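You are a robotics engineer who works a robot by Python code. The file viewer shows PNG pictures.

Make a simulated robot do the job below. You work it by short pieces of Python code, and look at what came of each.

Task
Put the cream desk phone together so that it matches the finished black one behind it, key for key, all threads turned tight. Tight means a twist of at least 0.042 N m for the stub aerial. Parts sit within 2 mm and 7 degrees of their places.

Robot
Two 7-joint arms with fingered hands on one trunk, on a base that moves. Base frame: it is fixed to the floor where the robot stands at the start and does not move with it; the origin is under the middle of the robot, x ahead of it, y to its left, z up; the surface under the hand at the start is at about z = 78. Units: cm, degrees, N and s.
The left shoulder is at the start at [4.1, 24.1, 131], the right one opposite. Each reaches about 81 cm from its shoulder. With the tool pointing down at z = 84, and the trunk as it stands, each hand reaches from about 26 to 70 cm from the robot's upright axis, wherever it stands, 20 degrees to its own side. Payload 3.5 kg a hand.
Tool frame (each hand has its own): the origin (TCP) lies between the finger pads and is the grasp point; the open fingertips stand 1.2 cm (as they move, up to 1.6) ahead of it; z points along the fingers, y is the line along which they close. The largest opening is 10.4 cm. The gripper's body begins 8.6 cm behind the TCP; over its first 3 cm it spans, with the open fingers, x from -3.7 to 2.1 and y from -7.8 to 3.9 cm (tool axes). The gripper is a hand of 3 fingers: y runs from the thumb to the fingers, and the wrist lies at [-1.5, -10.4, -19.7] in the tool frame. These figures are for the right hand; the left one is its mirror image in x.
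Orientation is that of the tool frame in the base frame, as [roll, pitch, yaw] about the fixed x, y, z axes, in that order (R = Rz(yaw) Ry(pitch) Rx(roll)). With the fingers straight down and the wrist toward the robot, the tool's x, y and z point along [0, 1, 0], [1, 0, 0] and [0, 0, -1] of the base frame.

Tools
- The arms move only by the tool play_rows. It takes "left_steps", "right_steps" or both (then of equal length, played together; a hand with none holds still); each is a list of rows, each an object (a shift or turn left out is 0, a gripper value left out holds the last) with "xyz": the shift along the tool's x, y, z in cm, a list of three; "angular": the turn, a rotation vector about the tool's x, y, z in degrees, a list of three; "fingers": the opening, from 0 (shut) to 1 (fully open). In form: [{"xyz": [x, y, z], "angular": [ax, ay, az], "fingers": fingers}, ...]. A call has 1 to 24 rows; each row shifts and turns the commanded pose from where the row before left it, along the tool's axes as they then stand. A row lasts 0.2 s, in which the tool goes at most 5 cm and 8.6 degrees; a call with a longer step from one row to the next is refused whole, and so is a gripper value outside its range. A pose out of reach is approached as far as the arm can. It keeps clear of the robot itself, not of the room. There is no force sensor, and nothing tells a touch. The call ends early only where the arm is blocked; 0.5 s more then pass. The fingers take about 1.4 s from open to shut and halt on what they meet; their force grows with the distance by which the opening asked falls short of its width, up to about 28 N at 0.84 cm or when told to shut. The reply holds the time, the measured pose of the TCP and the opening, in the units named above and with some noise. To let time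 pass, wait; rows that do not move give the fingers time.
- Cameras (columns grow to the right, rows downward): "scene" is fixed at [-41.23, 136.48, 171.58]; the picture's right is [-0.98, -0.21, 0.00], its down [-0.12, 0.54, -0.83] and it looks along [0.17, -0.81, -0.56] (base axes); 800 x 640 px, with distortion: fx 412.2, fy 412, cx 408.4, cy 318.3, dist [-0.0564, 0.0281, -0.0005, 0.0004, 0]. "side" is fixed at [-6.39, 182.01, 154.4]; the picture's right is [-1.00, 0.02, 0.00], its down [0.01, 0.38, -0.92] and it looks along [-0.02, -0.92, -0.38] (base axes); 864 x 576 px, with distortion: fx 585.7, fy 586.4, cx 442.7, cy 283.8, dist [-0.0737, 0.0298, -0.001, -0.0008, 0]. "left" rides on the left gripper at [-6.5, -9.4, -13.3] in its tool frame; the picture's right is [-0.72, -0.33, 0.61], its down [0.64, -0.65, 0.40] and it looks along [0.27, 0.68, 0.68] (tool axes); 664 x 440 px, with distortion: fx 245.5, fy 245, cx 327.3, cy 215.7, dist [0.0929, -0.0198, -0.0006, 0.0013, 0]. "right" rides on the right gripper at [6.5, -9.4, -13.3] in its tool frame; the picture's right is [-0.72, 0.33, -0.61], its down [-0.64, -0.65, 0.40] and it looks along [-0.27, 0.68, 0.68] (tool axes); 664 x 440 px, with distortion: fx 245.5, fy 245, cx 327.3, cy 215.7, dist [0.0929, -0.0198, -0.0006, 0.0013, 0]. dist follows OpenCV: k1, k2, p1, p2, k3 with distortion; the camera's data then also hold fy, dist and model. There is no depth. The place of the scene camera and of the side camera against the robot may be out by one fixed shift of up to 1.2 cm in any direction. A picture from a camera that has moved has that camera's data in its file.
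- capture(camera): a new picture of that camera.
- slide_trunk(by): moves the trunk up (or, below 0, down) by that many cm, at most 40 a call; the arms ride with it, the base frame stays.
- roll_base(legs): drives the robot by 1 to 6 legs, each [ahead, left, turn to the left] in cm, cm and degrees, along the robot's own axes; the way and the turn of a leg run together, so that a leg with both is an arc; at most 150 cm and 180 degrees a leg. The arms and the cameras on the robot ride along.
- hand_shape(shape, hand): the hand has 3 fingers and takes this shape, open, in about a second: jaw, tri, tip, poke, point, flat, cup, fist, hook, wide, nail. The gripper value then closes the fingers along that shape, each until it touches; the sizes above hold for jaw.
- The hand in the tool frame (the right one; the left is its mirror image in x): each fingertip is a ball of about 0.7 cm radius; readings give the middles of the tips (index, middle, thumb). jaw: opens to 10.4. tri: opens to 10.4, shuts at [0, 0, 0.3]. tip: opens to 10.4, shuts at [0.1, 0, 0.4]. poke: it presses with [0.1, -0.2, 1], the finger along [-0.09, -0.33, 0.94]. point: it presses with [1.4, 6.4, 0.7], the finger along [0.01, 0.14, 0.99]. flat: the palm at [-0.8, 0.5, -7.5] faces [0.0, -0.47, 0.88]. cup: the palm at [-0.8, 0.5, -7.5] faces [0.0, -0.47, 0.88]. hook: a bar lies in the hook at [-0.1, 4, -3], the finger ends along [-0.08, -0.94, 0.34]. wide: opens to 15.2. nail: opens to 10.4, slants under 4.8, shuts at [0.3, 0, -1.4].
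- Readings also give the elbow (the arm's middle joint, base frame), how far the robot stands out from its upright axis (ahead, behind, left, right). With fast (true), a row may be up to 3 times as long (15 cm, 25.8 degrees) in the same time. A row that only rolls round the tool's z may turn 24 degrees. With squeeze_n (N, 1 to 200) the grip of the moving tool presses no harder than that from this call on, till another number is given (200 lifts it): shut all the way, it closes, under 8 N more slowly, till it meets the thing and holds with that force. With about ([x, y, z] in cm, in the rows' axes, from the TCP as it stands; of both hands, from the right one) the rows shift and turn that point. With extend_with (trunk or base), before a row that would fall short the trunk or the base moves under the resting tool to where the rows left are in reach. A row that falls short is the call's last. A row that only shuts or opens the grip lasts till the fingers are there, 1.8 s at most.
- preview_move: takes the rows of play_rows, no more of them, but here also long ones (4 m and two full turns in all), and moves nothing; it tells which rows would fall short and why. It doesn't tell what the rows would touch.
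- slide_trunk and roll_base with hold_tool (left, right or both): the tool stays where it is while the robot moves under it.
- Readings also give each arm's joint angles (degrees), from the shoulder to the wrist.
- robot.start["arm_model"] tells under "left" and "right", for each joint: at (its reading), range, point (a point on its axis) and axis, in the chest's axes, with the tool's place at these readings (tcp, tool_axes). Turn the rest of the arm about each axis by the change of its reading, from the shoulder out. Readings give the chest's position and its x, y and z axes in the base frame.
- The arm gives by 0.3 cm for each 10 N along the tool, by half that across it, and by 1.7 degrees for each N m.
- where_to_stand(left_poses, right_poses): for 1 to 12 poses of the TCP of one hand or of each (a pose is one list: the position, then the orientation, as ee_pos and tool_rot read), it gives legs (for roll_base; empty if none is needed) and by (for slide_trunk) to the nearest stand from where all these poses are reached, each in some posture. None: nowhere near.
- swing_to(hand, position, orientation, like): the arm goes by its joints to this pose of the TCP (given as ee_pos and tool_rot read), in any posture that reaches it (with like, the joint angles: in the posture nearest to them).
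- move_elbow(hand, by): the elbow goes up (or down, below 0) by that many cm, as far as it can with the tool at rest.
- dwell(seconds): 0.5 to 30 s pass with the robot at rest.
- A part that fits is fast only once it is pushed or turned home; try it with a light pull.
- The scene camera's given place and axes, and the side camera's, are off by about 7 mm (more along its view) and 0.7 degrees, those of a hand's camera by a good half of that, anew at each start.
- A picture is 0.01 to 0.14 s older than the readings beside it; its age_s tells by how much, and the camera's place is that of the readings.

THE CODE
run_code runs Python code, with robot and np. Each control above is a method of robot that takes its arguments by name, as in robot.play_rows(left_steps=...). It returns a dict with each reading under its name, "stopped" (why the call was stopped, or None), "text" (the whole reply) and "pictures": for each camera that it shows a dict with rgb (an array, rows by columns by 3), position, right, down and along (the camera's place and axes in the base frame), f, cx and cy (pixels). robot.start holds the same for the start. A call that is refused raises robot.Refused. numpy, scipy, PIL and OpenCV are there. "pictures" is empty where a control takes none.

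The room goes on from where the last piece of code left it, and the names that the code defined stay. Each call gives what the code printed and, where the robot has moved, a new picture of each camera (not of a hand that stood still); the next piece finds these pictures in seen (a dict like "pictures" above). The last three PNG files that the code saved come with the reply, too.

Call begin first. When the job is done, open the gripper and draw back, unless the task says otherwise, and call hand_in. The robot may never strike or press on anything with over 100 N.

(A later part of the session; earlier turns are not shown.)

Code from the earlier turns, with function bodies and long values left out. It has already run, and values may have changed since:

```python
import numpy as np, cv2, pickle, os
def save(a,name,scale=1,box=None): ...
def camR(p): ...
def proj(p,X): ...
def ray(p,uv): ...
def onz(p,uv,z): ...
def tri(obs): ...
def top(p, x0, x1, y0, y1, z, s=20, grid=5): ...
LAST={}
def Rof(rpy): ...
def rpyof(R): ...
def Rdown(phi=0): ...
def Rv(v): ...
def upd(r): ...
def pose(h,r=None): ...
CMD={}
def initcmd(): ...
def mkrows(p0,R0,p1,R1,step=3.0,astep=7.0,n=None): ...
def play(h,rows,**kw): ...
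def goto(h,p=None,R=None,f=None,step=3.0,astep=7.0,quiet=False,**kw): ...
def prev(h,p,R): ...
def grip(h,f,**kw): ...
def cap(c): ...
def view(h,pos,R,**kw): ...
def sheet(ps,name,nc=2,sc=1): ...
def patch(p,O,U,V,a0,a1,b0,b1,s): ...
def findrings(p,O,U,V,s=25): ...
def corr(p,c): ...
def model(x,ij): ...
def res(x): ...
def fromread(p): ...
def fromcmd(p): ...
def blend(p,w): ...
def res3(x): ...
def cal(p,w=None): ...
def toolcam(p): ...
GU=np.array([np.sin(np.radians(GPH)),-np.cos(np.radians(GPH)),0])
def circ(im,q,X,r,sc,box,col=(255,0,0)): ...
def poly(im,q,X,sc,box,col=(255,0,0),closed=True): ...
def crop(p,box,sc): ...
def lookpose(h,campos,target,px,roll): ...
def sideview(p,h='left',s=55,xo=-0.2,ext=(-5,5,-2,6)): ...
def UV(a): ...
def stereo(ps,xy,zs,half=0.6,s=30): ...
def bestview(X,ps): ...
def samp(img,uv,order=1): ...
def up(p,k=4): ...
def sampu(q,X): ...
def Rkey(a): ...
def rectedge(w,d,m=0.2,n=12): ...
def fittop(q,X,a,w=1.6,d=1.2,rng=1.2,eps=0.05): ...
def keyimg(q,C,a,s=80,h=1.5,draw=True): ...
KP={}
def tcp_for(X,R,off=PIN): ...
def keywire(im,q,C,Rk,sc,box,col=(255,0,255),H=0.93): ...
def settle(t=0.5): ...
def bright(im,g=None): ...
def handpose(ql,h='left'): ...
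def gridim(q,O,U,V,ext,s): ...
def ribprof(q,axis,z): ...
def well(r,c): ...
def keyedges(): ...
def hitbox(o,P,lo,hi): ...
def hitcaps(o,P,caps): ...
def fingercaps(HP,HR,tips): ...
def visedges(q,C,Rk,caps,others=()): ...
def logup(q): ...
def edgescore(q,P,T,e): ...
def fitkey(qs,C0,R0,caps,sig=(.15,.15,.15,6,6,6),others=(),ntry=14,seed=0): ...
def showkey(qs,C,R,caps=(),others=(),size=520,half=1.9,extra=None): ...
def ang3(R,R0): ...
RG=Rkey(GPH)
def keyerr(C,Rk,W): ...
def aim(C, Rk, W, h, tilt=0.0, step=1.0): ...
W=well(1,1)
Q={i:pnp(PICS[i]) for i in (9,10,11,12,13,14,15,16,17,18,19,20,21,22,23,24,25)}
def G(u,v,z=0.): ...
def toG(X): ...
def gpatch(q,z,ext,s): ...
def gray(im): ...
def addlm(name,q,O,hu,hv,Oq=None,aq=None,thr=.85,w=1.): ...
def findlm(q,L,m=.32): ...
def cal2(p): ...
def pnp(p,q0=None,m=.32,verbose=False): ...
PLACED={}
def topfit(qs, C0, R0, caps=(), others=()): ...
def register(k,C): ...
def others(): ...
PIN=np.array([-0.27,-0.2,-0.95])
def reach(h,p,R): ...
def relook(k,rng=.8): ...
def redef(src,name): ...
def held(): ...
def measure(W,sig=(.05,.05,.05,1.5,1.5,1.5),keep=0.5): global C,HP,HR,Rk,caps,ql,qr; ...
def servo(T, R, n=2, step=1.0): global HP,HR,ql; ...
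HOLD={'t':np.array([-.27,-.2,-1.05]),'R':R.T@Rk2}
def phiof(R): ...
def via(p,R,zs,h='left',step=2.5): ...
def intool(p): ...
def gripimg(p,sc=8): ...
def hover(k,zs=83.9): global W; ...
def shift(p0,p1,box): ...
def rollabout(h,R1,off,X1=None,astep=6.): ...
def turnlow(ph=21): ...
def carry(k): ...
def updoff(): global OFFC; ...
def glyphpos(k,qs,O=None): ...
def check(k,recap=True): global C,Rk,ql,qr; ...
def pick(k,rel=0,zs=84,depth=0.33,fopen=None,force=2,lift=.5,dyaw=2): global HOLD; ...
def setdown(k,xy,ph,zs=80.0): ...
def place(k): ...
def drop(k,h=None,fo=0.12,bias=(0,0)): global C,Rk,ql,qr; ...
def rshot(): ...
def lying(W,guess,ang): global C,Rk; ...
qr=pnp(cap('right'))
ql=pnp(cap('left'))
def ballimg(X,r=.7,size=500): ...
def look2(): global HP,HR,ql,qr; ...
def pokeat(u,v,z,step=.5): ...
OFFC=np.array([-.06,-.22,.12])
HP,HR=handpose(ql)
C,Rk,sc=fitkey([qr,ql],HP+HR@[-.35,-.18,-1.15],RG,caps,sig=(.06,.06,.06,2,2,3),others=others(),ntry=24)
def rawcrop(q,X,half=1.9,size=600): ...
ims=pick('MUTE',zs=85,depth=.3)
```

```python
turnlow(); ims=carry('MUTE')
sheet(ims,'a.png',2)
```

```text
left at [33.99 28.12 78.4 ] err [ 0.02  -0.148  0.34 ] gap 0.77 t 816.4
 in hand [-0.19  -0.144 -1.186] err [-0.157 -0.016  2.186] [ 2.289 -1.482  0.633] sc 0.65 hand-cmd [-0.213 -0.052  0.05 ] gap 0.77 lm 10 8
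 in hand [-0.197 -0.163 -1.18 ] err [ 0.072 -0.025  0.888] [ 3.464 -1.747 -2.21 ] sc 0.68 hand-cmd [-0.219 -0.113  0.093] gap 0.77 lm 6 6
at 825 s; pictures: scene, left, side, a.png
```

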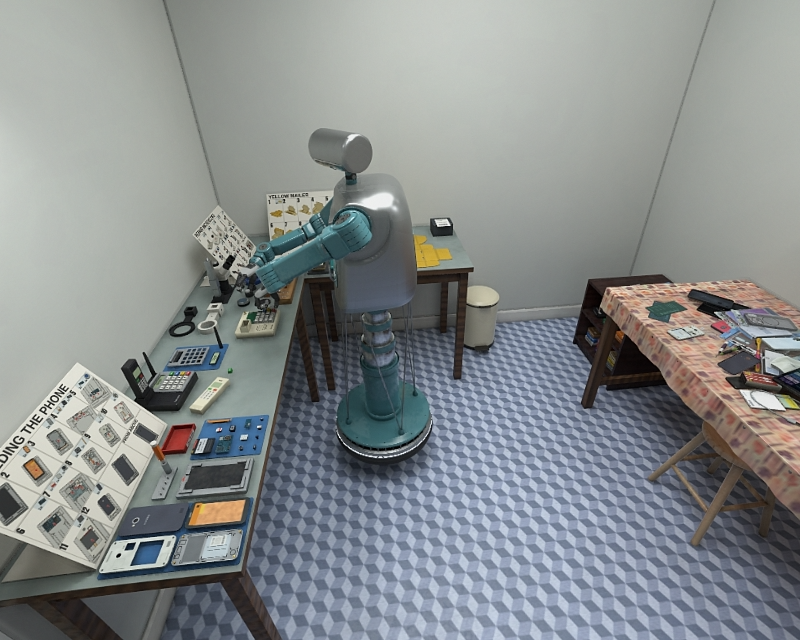

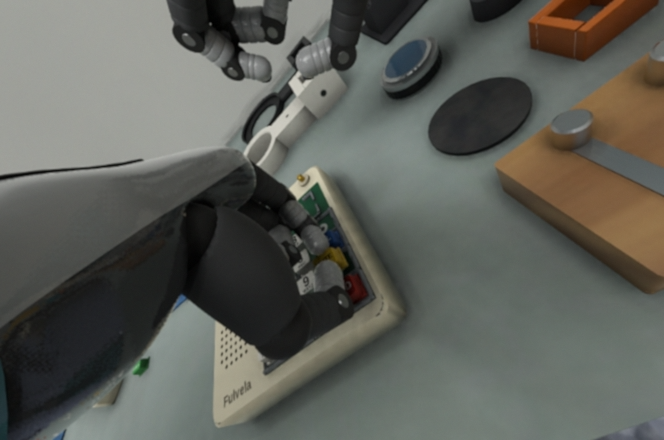

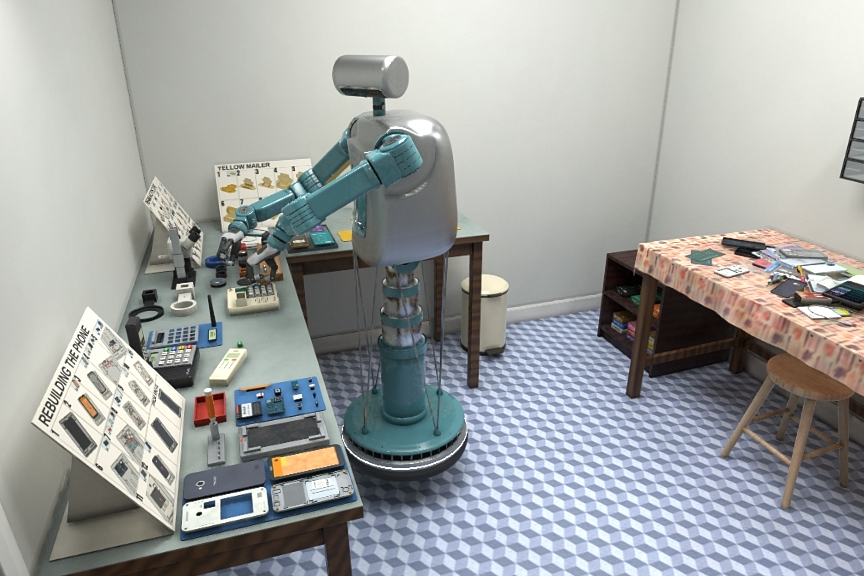

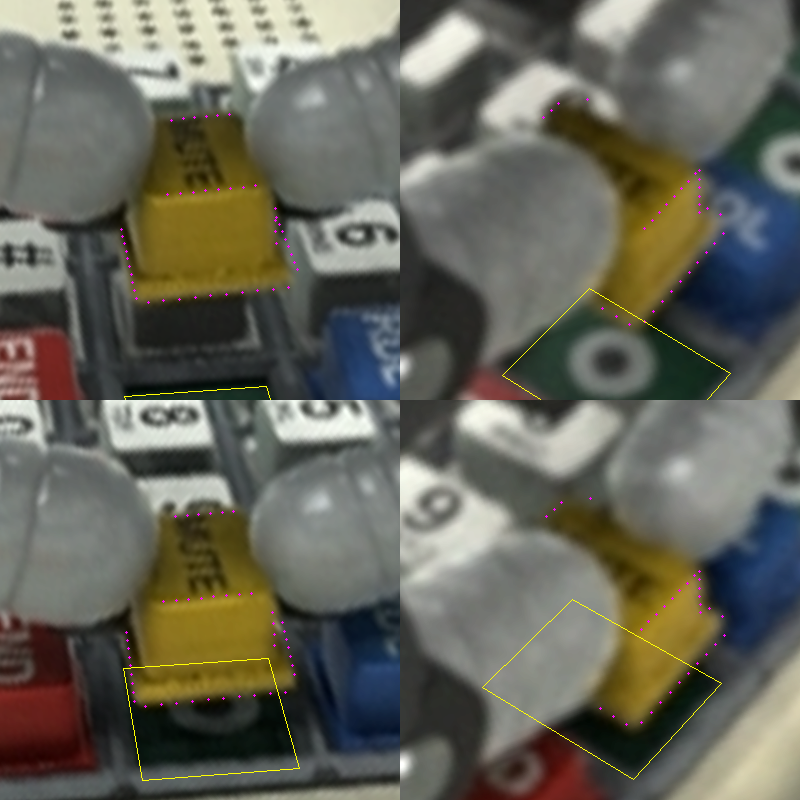

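```python
ims=drop('MUTE')
sheet(ims,'a.png',2)
```

```text
in hand [-0.207 -0.155 -1.179] err [ 0.034 -0.006  0.592] [ 1.9   -1.126  0.008] sc 0.69 hand-cmd [-0.196 -0.144  0.108] gap 0.77 lm 6 5
 release at [0.032 0.006 0.596] [ 2.615 -1.497 -0.136]
SEATED MUTE [-0.024 -0.011  1.002] edges: [0.028 0.001 0.978] [1.029 0.807 0.327]
at 829 s; pictures: scene, left, side, a.png
```

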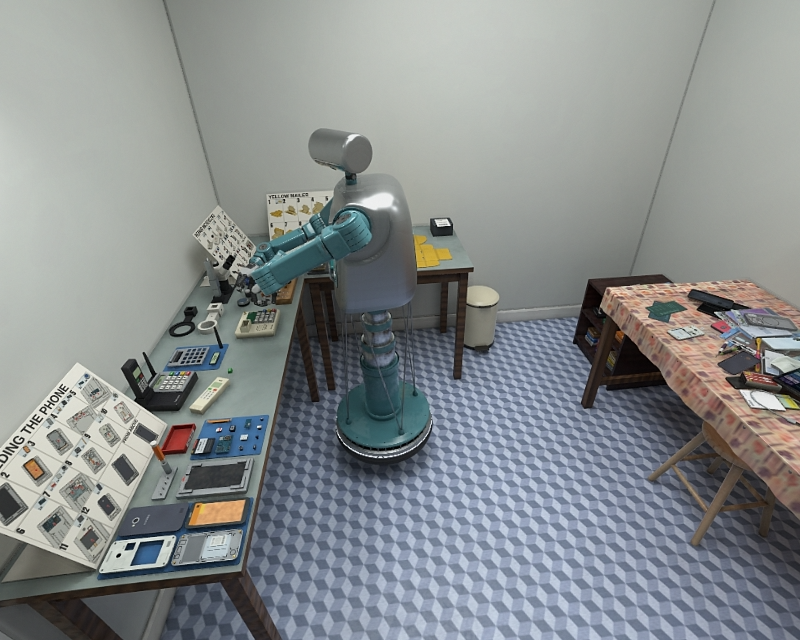

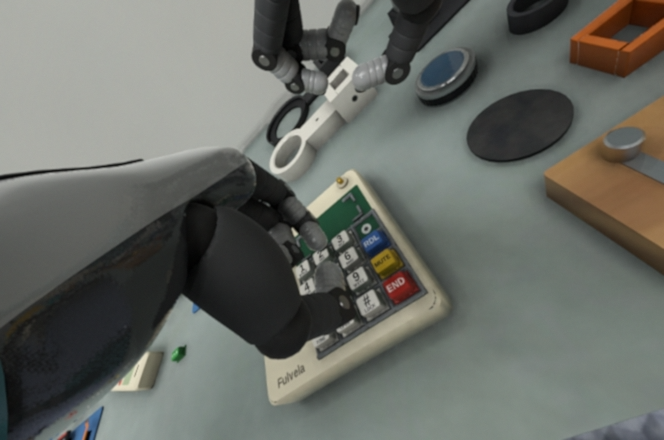

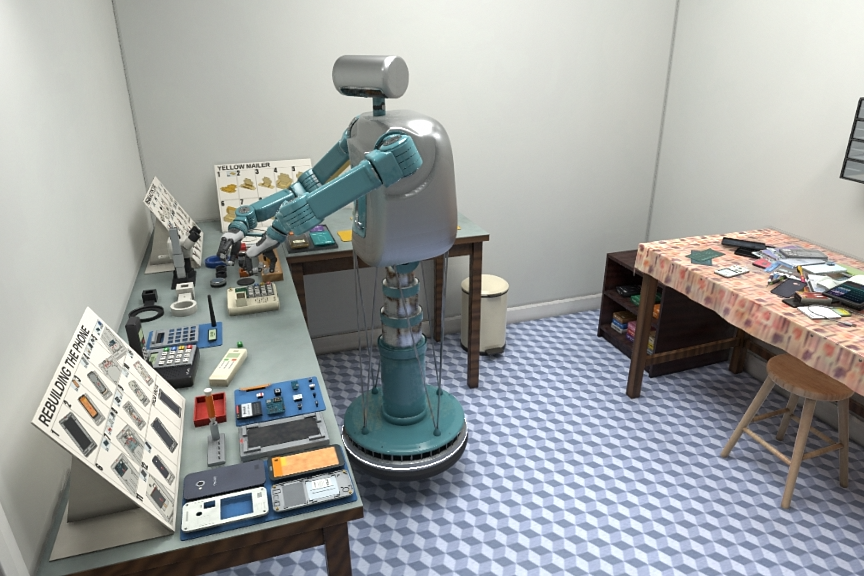

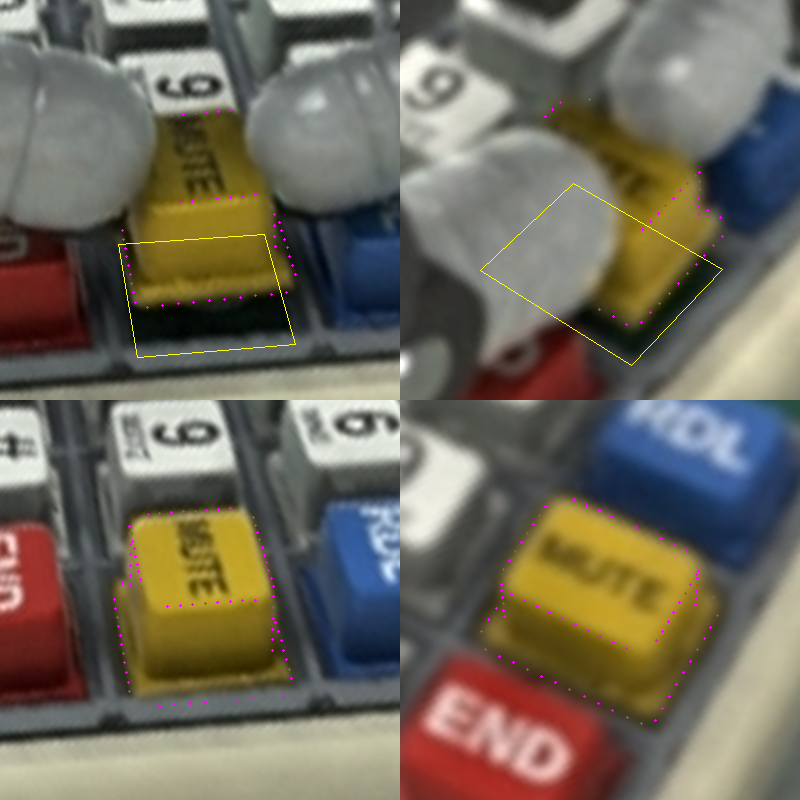

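```python
goto('left',[CMD['left'][0][0],CMD['left'][0][1],85.3],quiet=True)
C0,a0=KP['CALL']; R=Rdown(a0+2)
T=tcp_for(C0,R,PIN)-OFFC
goto('left',[44,25,85.3],R,quiet=True)
via(T+[0,0,3]+R@[1.5,0,0],R,85.3); settle()
C2,a2,q=relook('CALL')
save(keyimg(q,C2,a2,s=520/3),'a.png')
```

```text
CALL moved [-0.216 -0.099  0.   ] 0.3627040582279193 19.622453689575195
at 836 s; pictures: scene, left, side, a.png
```

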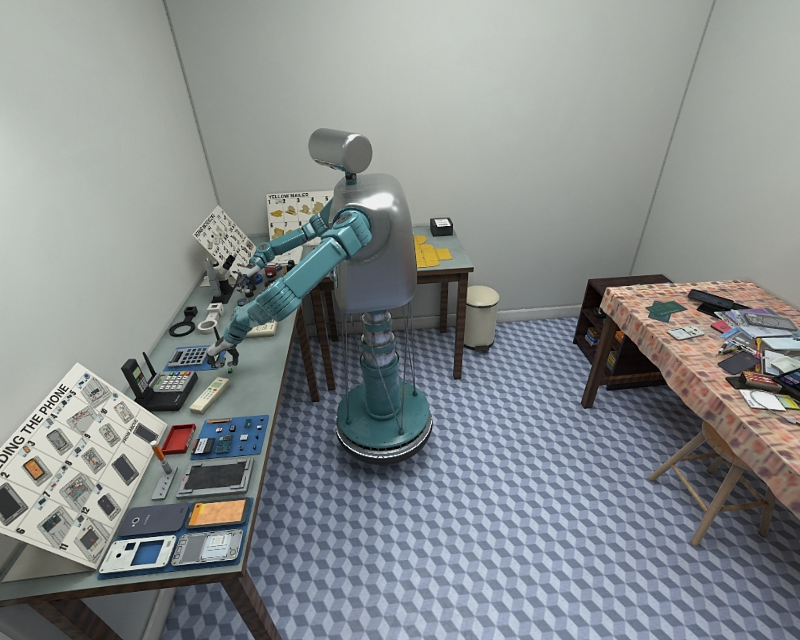

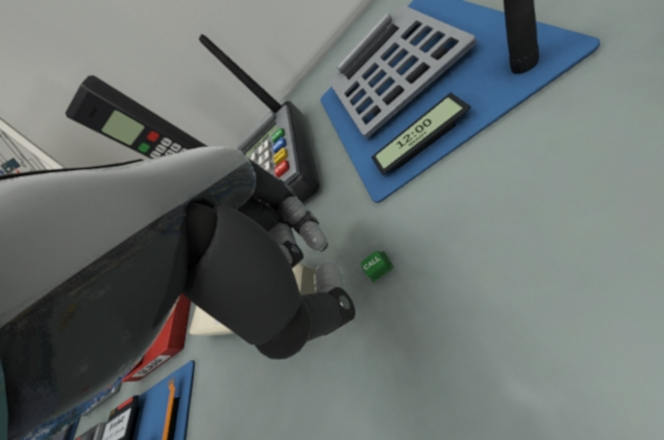

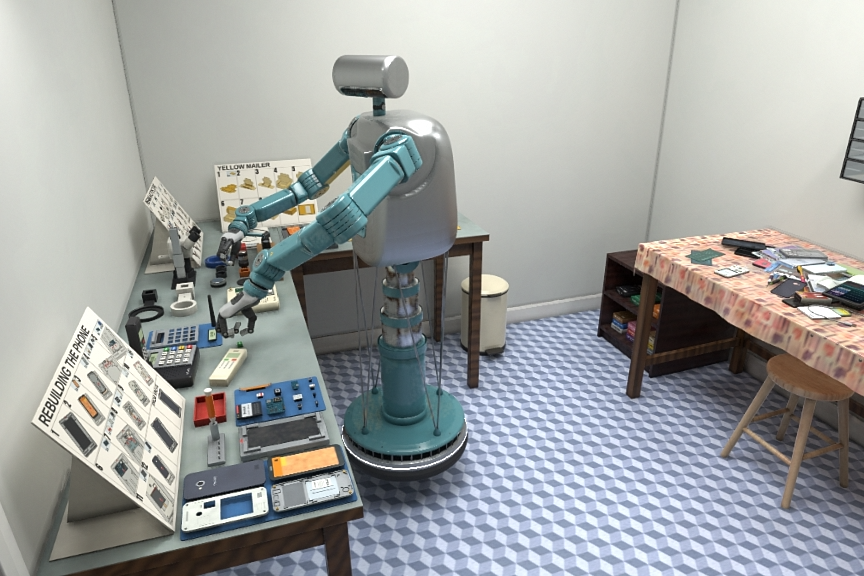

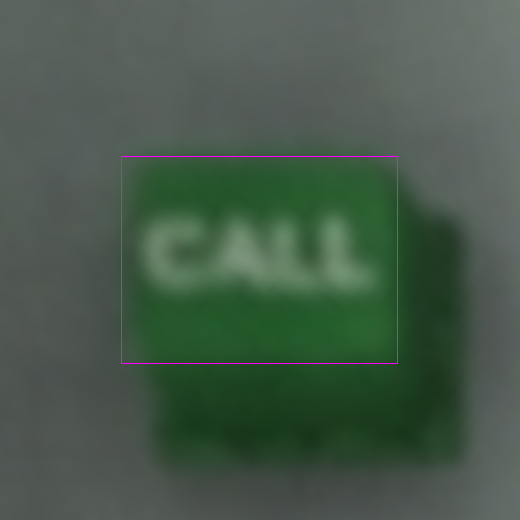

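```python
KP['CALL']=(C2,a2); QCALL=q
C0,a=KP['CALL']; R=Rdown(a+2); depth=.3
grip('left',.19)
T=tcp_for(C0-[0,0,depth],R,PIN)-OFFC
goto('left',T+[0,0,1.3],R,step=1,quiet=True); goto('left',T,R,step=.6,quiet=True); settle()
p1=cap('left'); e=pose('left')[0]-T
r=grip('left',0.0,squeeze_n=2); r=settle(); g=r['left_finger_gap']
goto('left',T+[0,0,.5],step=.5,quiet=True); p2=cap('left')
HOLD={'t':PIN+[.0,0.02,-depth+.05],'R':R.T@Rkey(a),'k':'CALL'}
print(e,g,LAST['left_finger_gap'],LAST['left_fingertips'])
sheet([gripimg(p1),gripimg(p2)],'a.png',2)
```

```text
[ 0.136 -0.214  0.29 ] 0.67 0.66 [[-0.34, 0.96, -1.26], [0.85, -0.44, -5.06], [-0.3, -1.37, -1.52]]
at 841 s; pictures: scene, left, side, a.png
```

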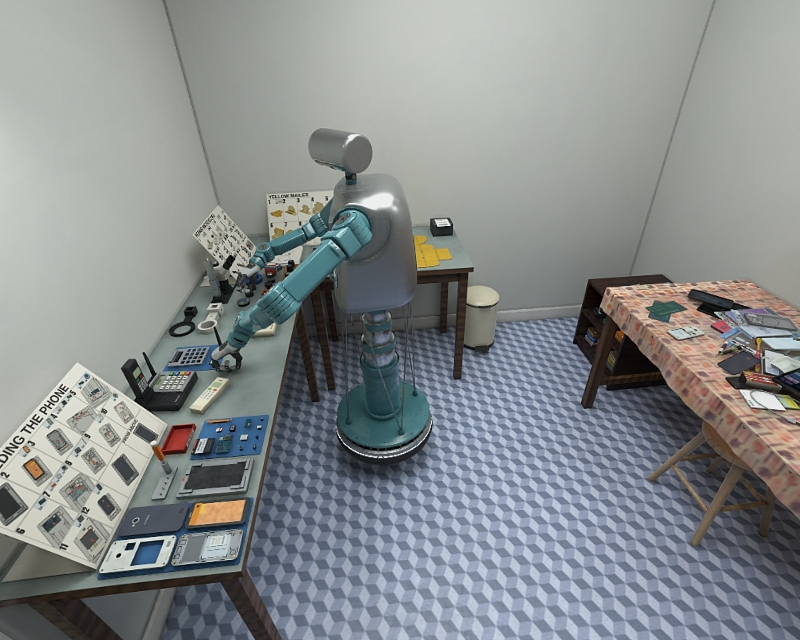

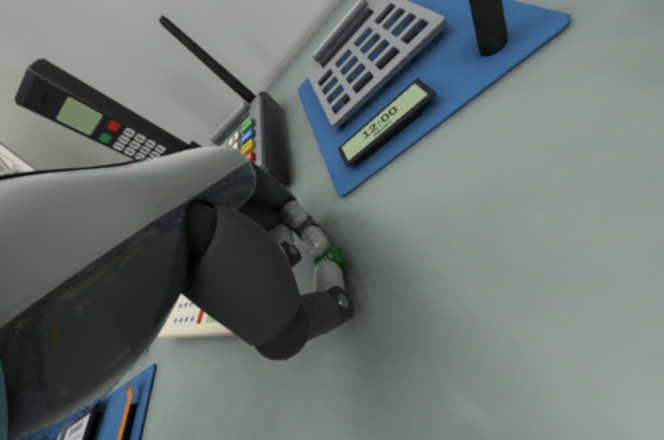

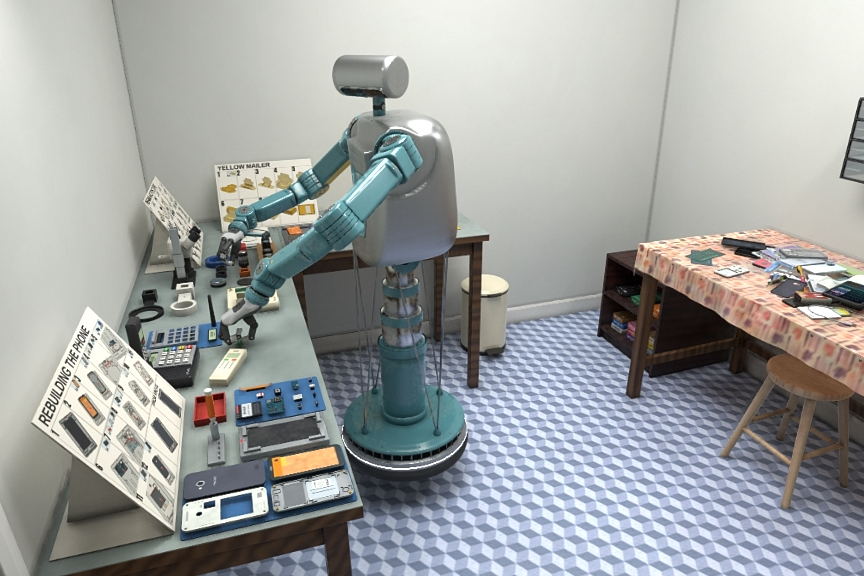

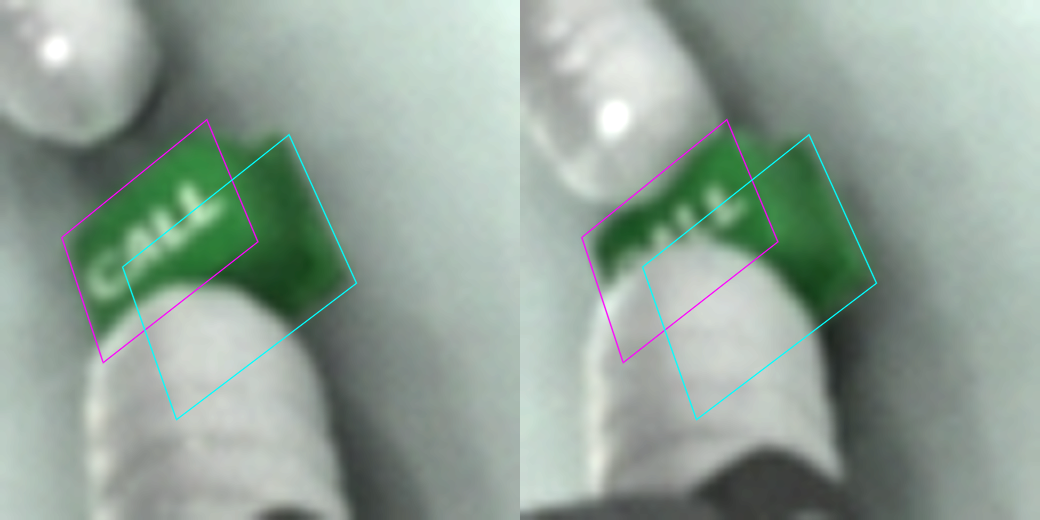

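```python
try:
    ims=carry('CALL')
    sheet(ims,'a.png',2)
except Exception as e:
    print('ERR',e)
```

```text
in hand [-0.353 -0.148 -1.295] err [ 0.236 -0.178  2.311] [-8.466 -5.76  -0.543] sc 0.52 hand-cmd [-0.14  -0.192  0.052] gap 0.65 lm 12 14
 in hand [-0.313 -0.089 -1.213] err [-0.207  0.061  0.74 ] [-4.997 -3.112  1.354] sc 0.53 hand-cmd [-0.23  -0.098  0.035] gap 0.65 lm 9 9
at 851 s; pictures: scene, left, side, a.png
```

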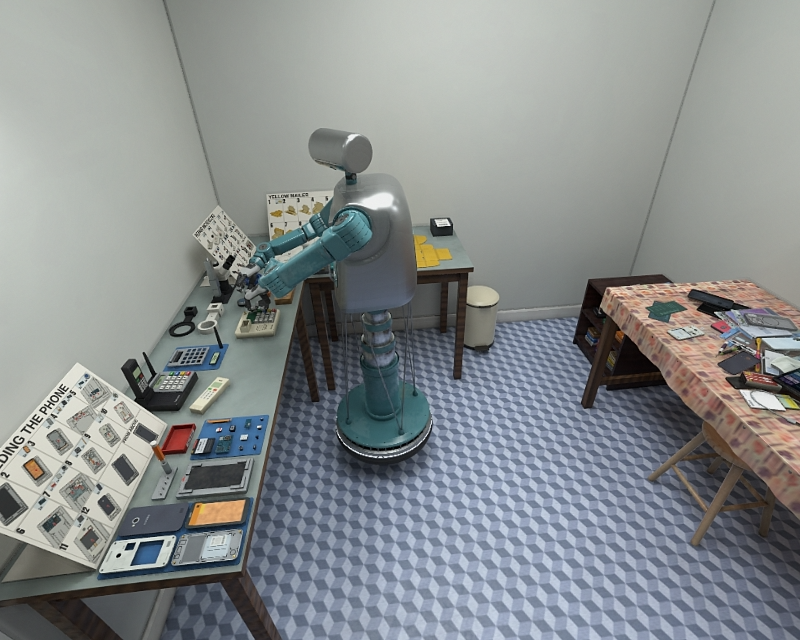

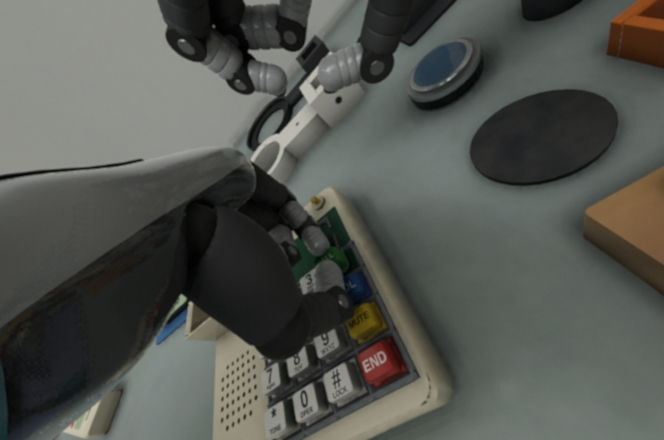

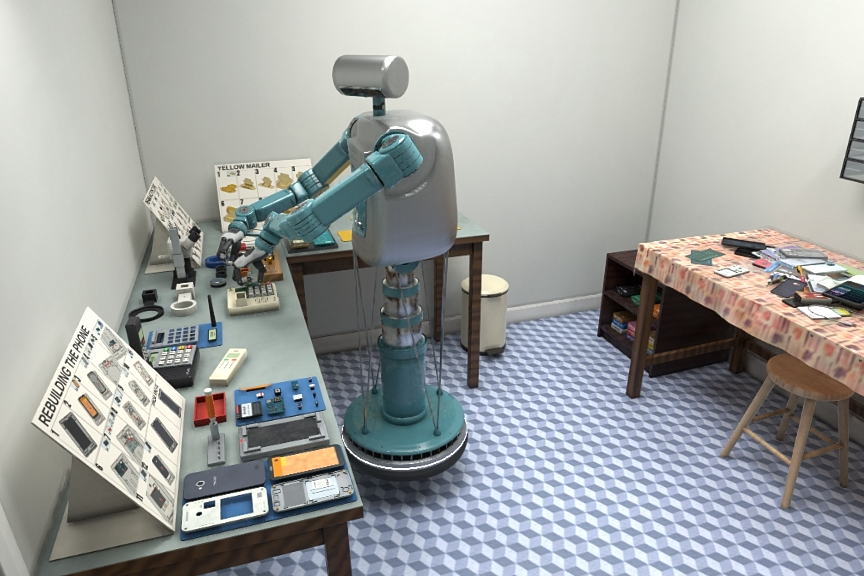

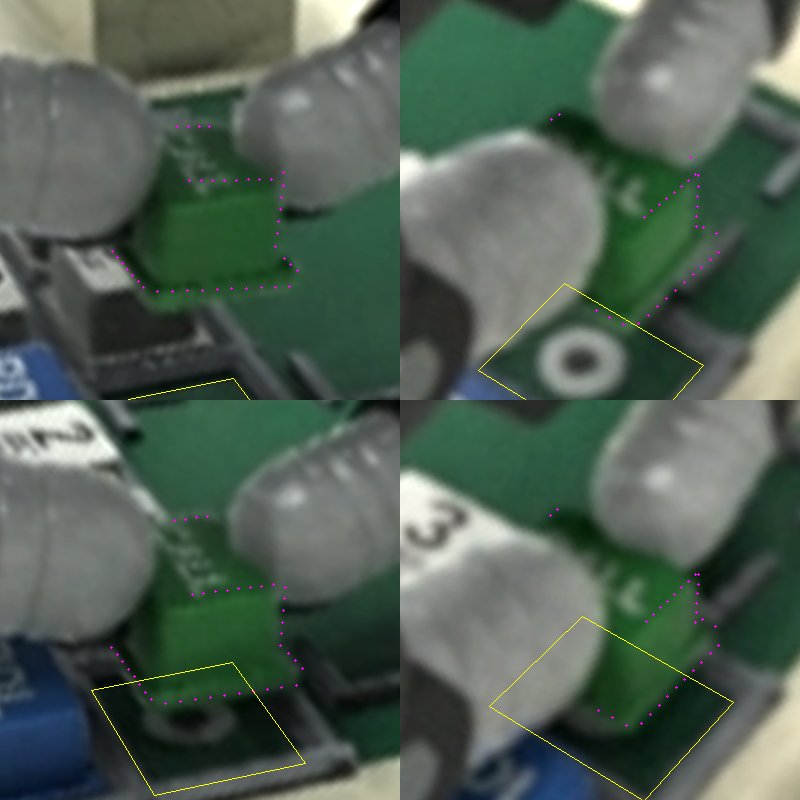

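```python
look2()
caps=fingercaps(HP,HR,LAST['left_fingertips'])
def enh(q,gam=.7):
    q=dict(q); x=q['rgb'].astype(np.float32)
    g=np.clip((x[...,1]-x[...,2])/(x[...,1]+12)*420,0,255)
    q['rgb']=np.dstack([g,np.clip(x[...,1]*1.7,0,255),np.clip(x[...,2]*1.7,0,255)]).astype(np.uint8); return q
qe=[enh(qr),enh(ql)]
C,Rk,sc=fitkey(qe,HP+HR@[-.25,-.16,-1.15],RG,caps,sig=(.07,.07,.07,2,2,3),others=others(),ntry=30)
print(HR.T@(C-HP),ang3(Rk,RG),sc,keyerr(C,Rk,W))
ims=showkey([qr,ql],C,Rk,caps,others(),size=600)+showkey(qe,C,Rk,caps,others(),size=600)
sheet(ims,'a.png',2)
```

```text
[-0.296 -0.095 -1.149] [-0.645 -1.642 -0.712] 0.6125860743584423 (array([-0.254,  0.14 ,  0.684]), array([-0.645, -1.642, -0.712]))
at 852 s; pictures: scene, side, a.png
```

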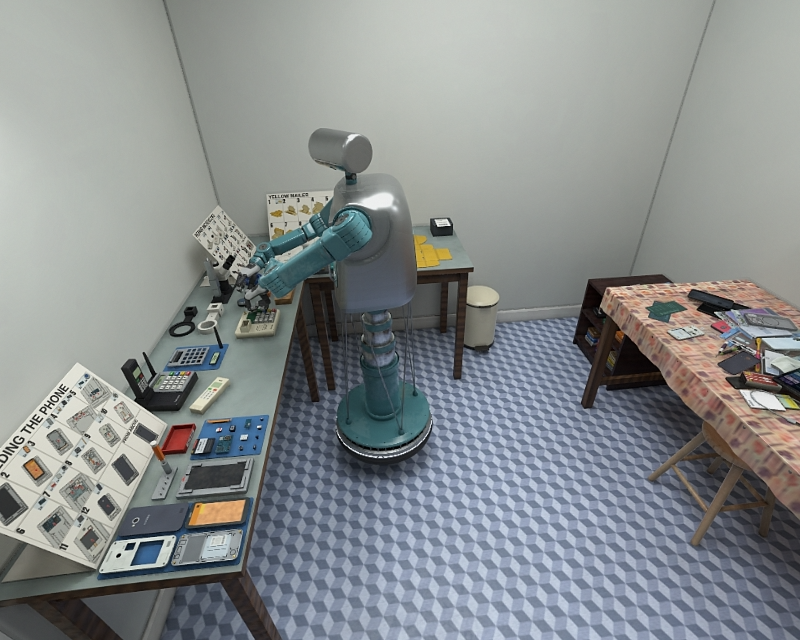

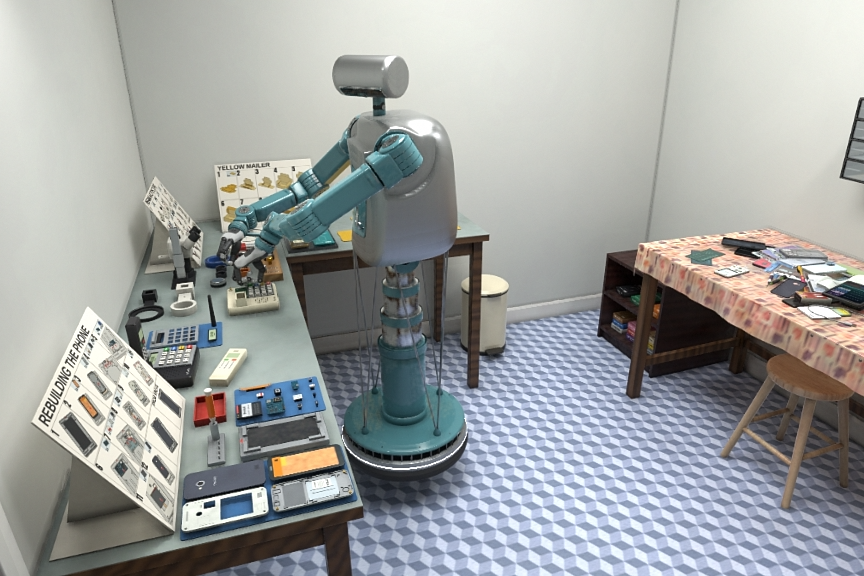

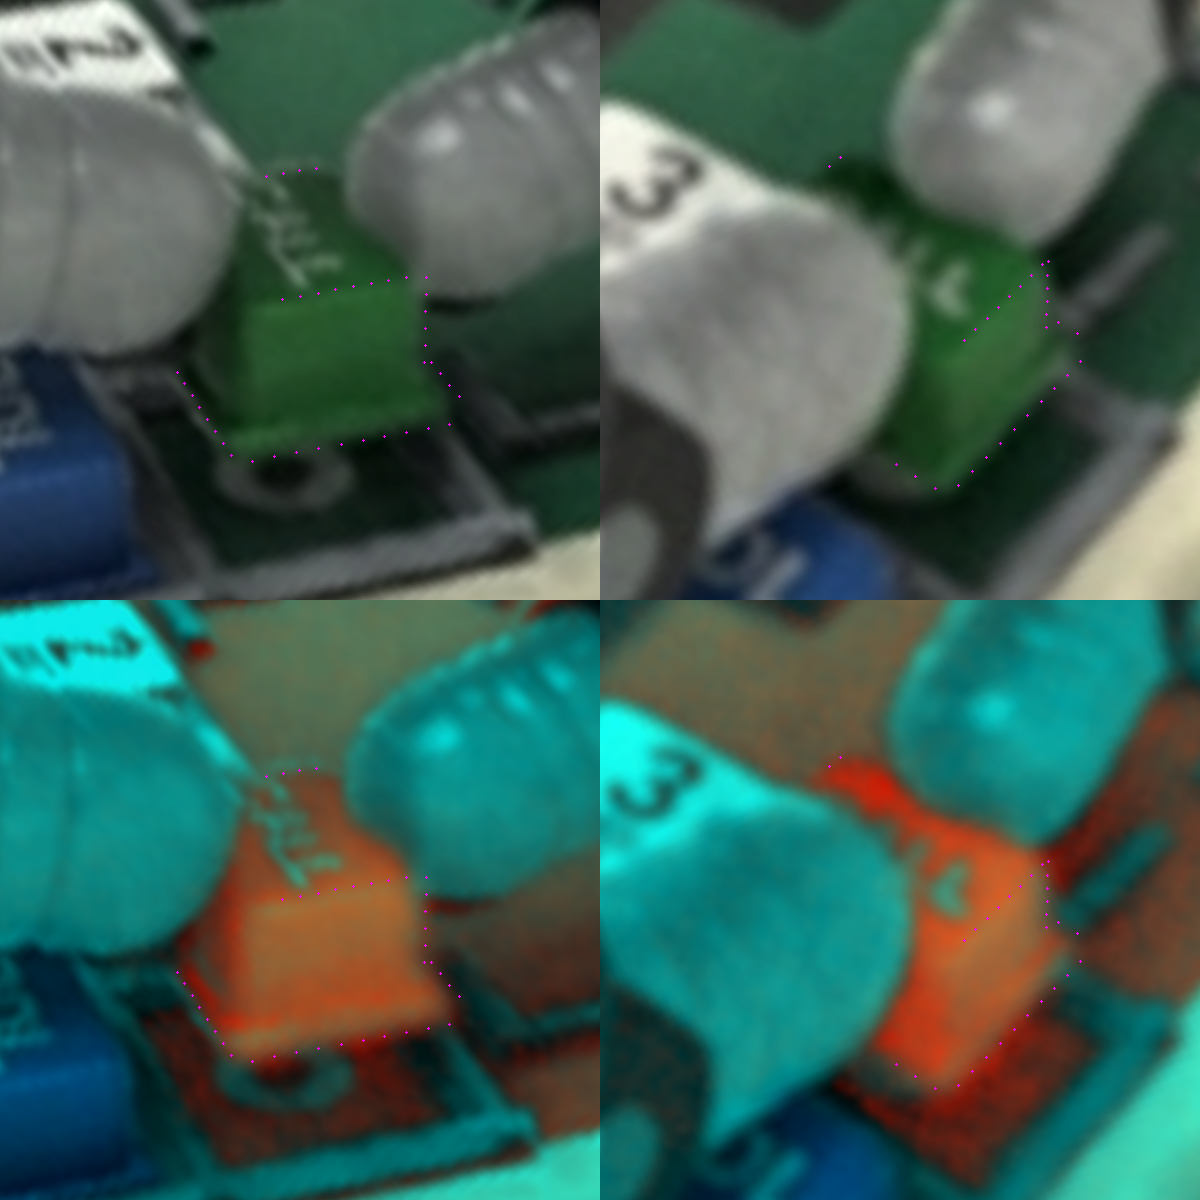

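```python
HOLD['t']=HR.T@(C-HP); HOLD['R']=HR.T@Rk
def meas_g():
    global C,Rk,qe,caps
    look2(); caps=fingercaps(HP,HR,LAST['left_fingertips']); qe=[enh(qr),enh(ql)]
    C,Rk,sc=fitkey(qe,HP+HR@HOLD['t'],HR@HOLD['R'],caps,sig=(.05,.05,.05,1.5,1.5,1.5),others=others(),ntry=20)
    print(HR.T@(C-HP),sc,keyerr(C,Rk,W),'pred',keyerr(HP+HR@HOLD['t'],HR@HOLD['R'],W))
    return showkey(qe,C,Rk,caps,others(),size=600)
aim(C,Rk,W,.55); ims=meas_g(); sheet(ims,'a.png',2)
```

```text
[-0.296 -0.095 -1.139] 0.6688346978921954 (array([0.048, 0.046, 0.548]), array([-0.235, -1.358, -0.429])) pred (array([0.053, 0.04 , 0.559]), array([-0.582, -1.65 , -0.223]))
at 853 s; pictures: scene, left, side, a.png
```

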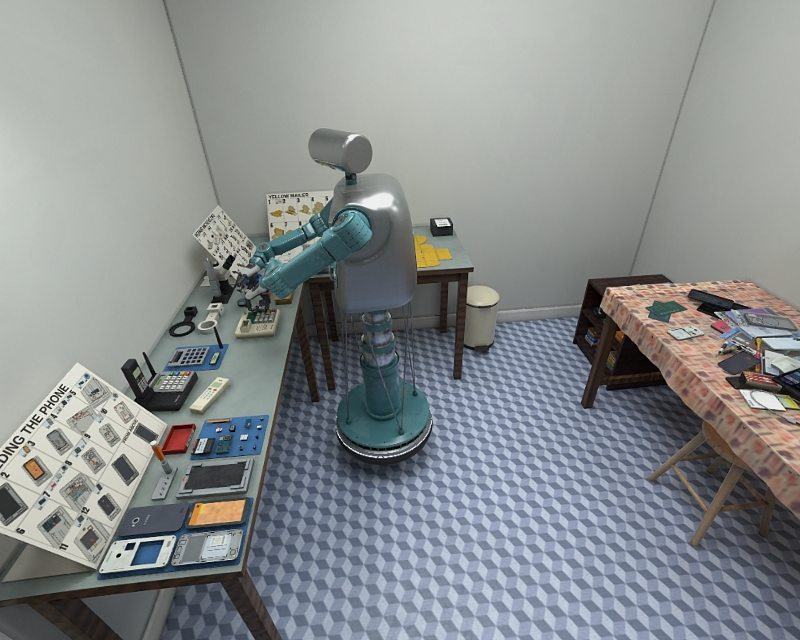

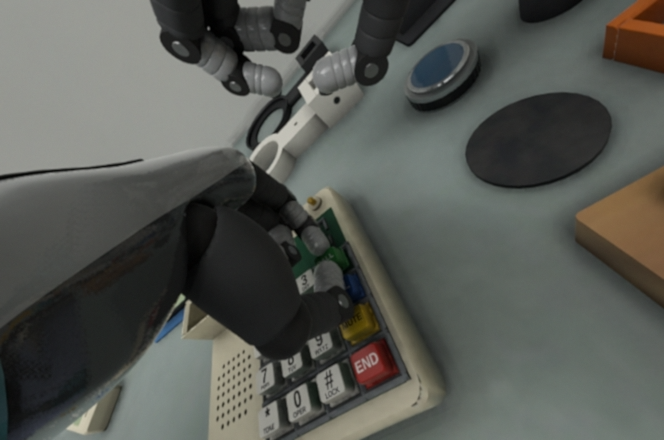

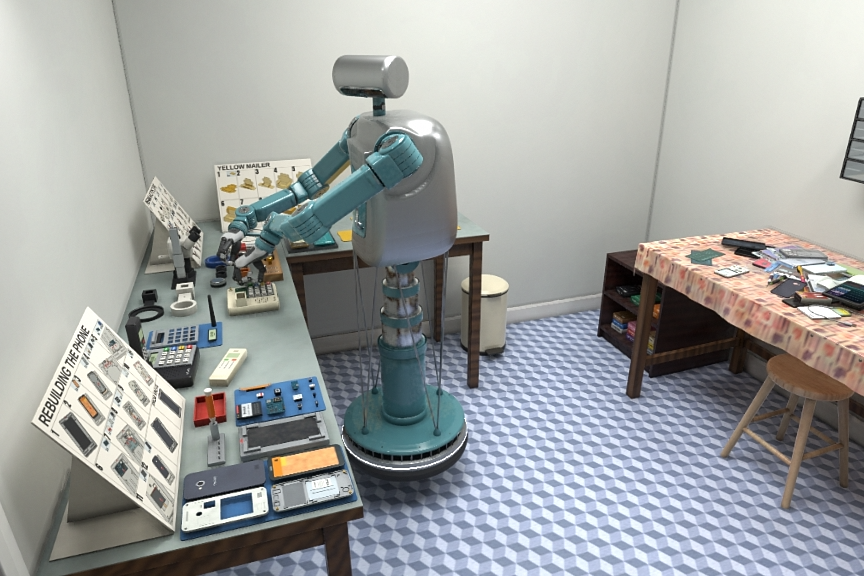

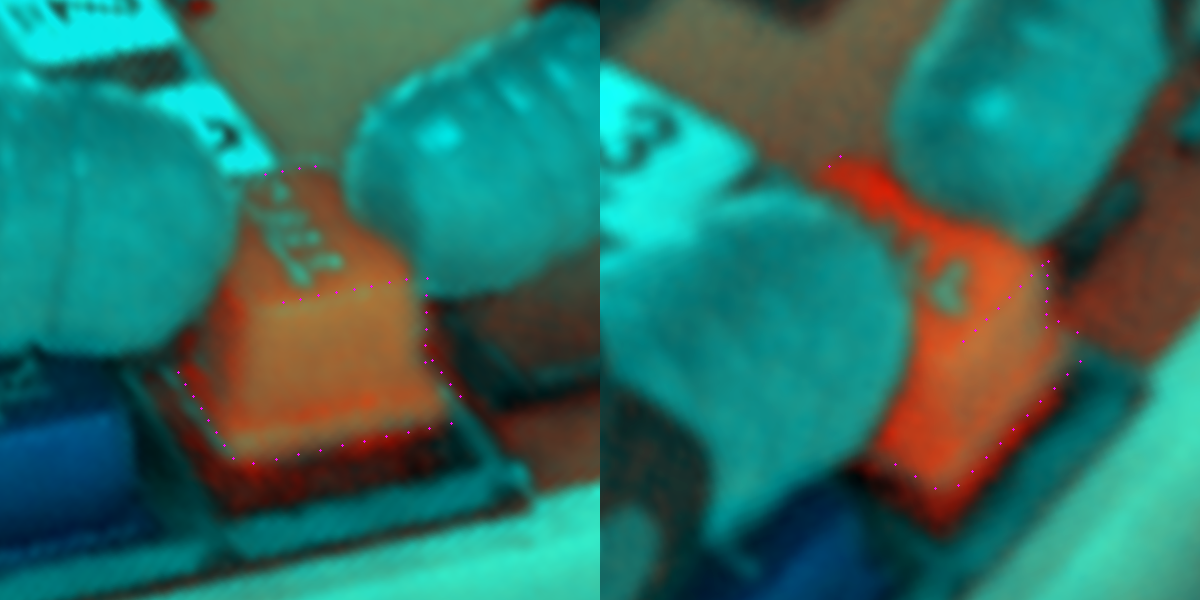

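```python
grip('left',.12)
goto('left',CMD['left'][0]+[0,0,1.2],step=.6,quiet=True); goto('left',CMD['left'][0]+[0,0,2.5]-2*GU,step=1.5,quiet=True)
ims=check('CALL'); sheet(ims,'a.png',2); print(len(PLACED))
```

```text
SEATED CALL [ 0.034 -0.024  1.004] edges: [ 0.022 -0.004  1.011] [0.458 2.06  0.169]
16
at 856 s; pictures: scene, left, side, a.png
```

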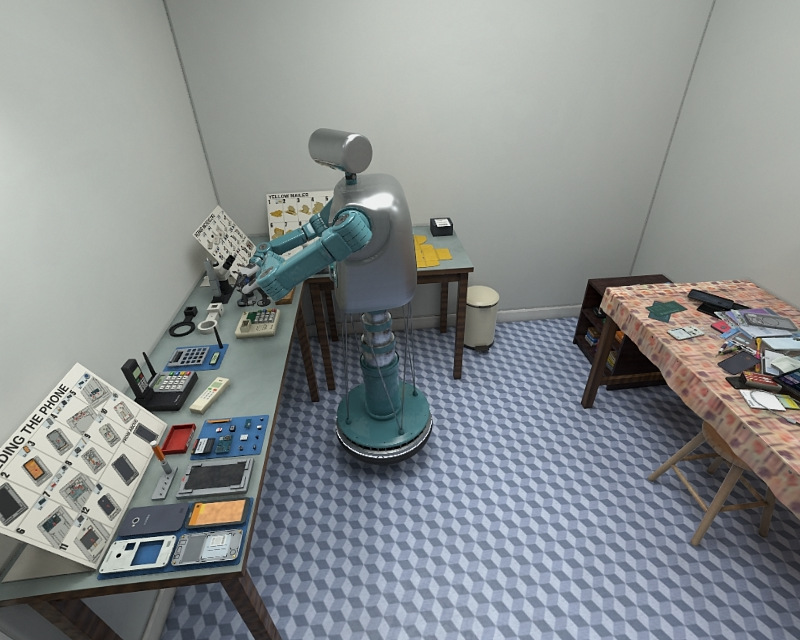

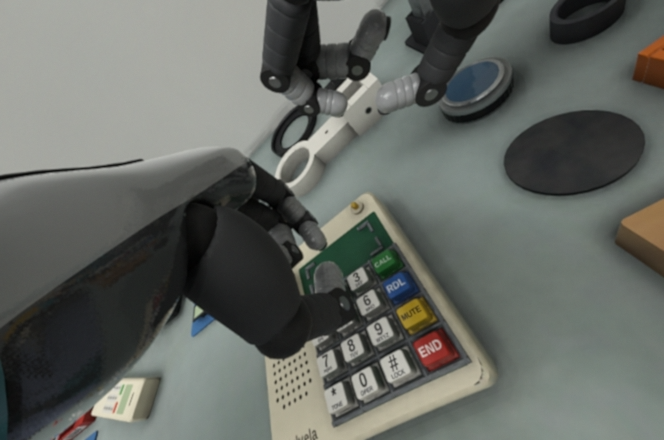

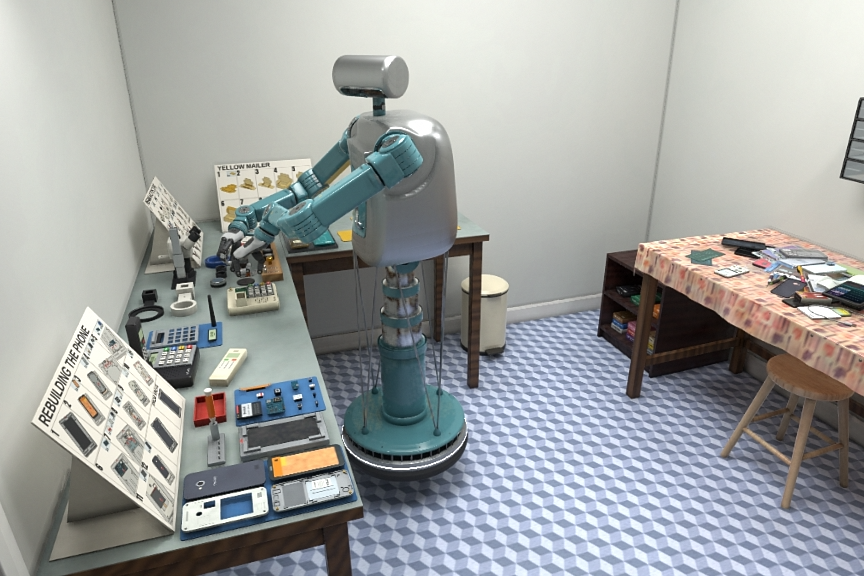

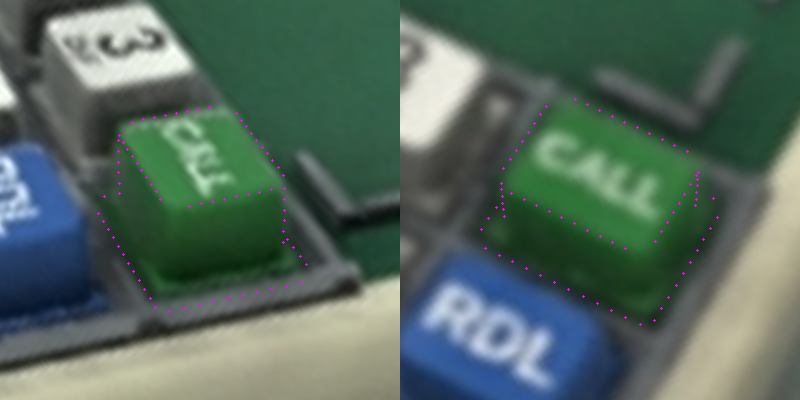

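```python
for k,q in Q.items(): print(k,q['cam'],toG(q['position']).round(1),np.linalg.norm(q['position']-G(0,5.6)).round(1), proj(q,G(0,5.6)).round())
qr=pnp(cap('right')); ql=pnp(cap('left'))
ks=sorted(Q,key=lambda k:np.linalg.norm(Q[k]['position']-G(0,5.6)))[:4]
sheet([gpatch(q,.3,(-5,5.5,3,10.5),75) for q in [Q[k] for k in ks]+[qr,ql]],'a.png',2); print(ks)
```

```text
9 right [-0.8 -4.5 32.3] 33.8 [161. 264.]
10 right [-0.3 -6.1 25.3] 27.9 [211. 244.]
11 right [-1.7 -6.4 24.3] 27.2 [159. 210.]
12 right [ 0.3 -5.4 24.2] 26.6 [243. 281.]
13 right [ -0.2 -12.5  24.3] 30.3 [249. 201.]
14 right [ 7.9 -8.2 27.3] 31.7 [271. 270.]
15 right [ -0.2 -15.   20.1] 28.8 [232. 288.]
16 right [-0.1 -1.9 29.8] 30.7 [253. 220.]
17 right [ 5.5 -7.2 28.6] 31.8 [285. 284.]
18 left [-1.3 -7.9 25.4] 28.8 [441. 223.]
19 left [-3.7 -6.5 22.4] 25.8 [401. 248.]
20 left [-3.2 -6.3 23.4] 26.5 [382. 318.]
21 left [-6.  -4.9 24.4] 27.2 [390. 361.]
22 left [ 2.4 -2.9 23.4] 25.0 [470. 252.]
23 left [ -2.7 -13.2  19.5] 27.2 [413. 309.]
24 left [ 1.9 -1.  28.7] 29.5 [392. 250.]
25 left [-5.  -4.7 26.8] 29.2 [354. 305.]
[22, 19, 20, 12]
at 856 s; pictures: a.png
```

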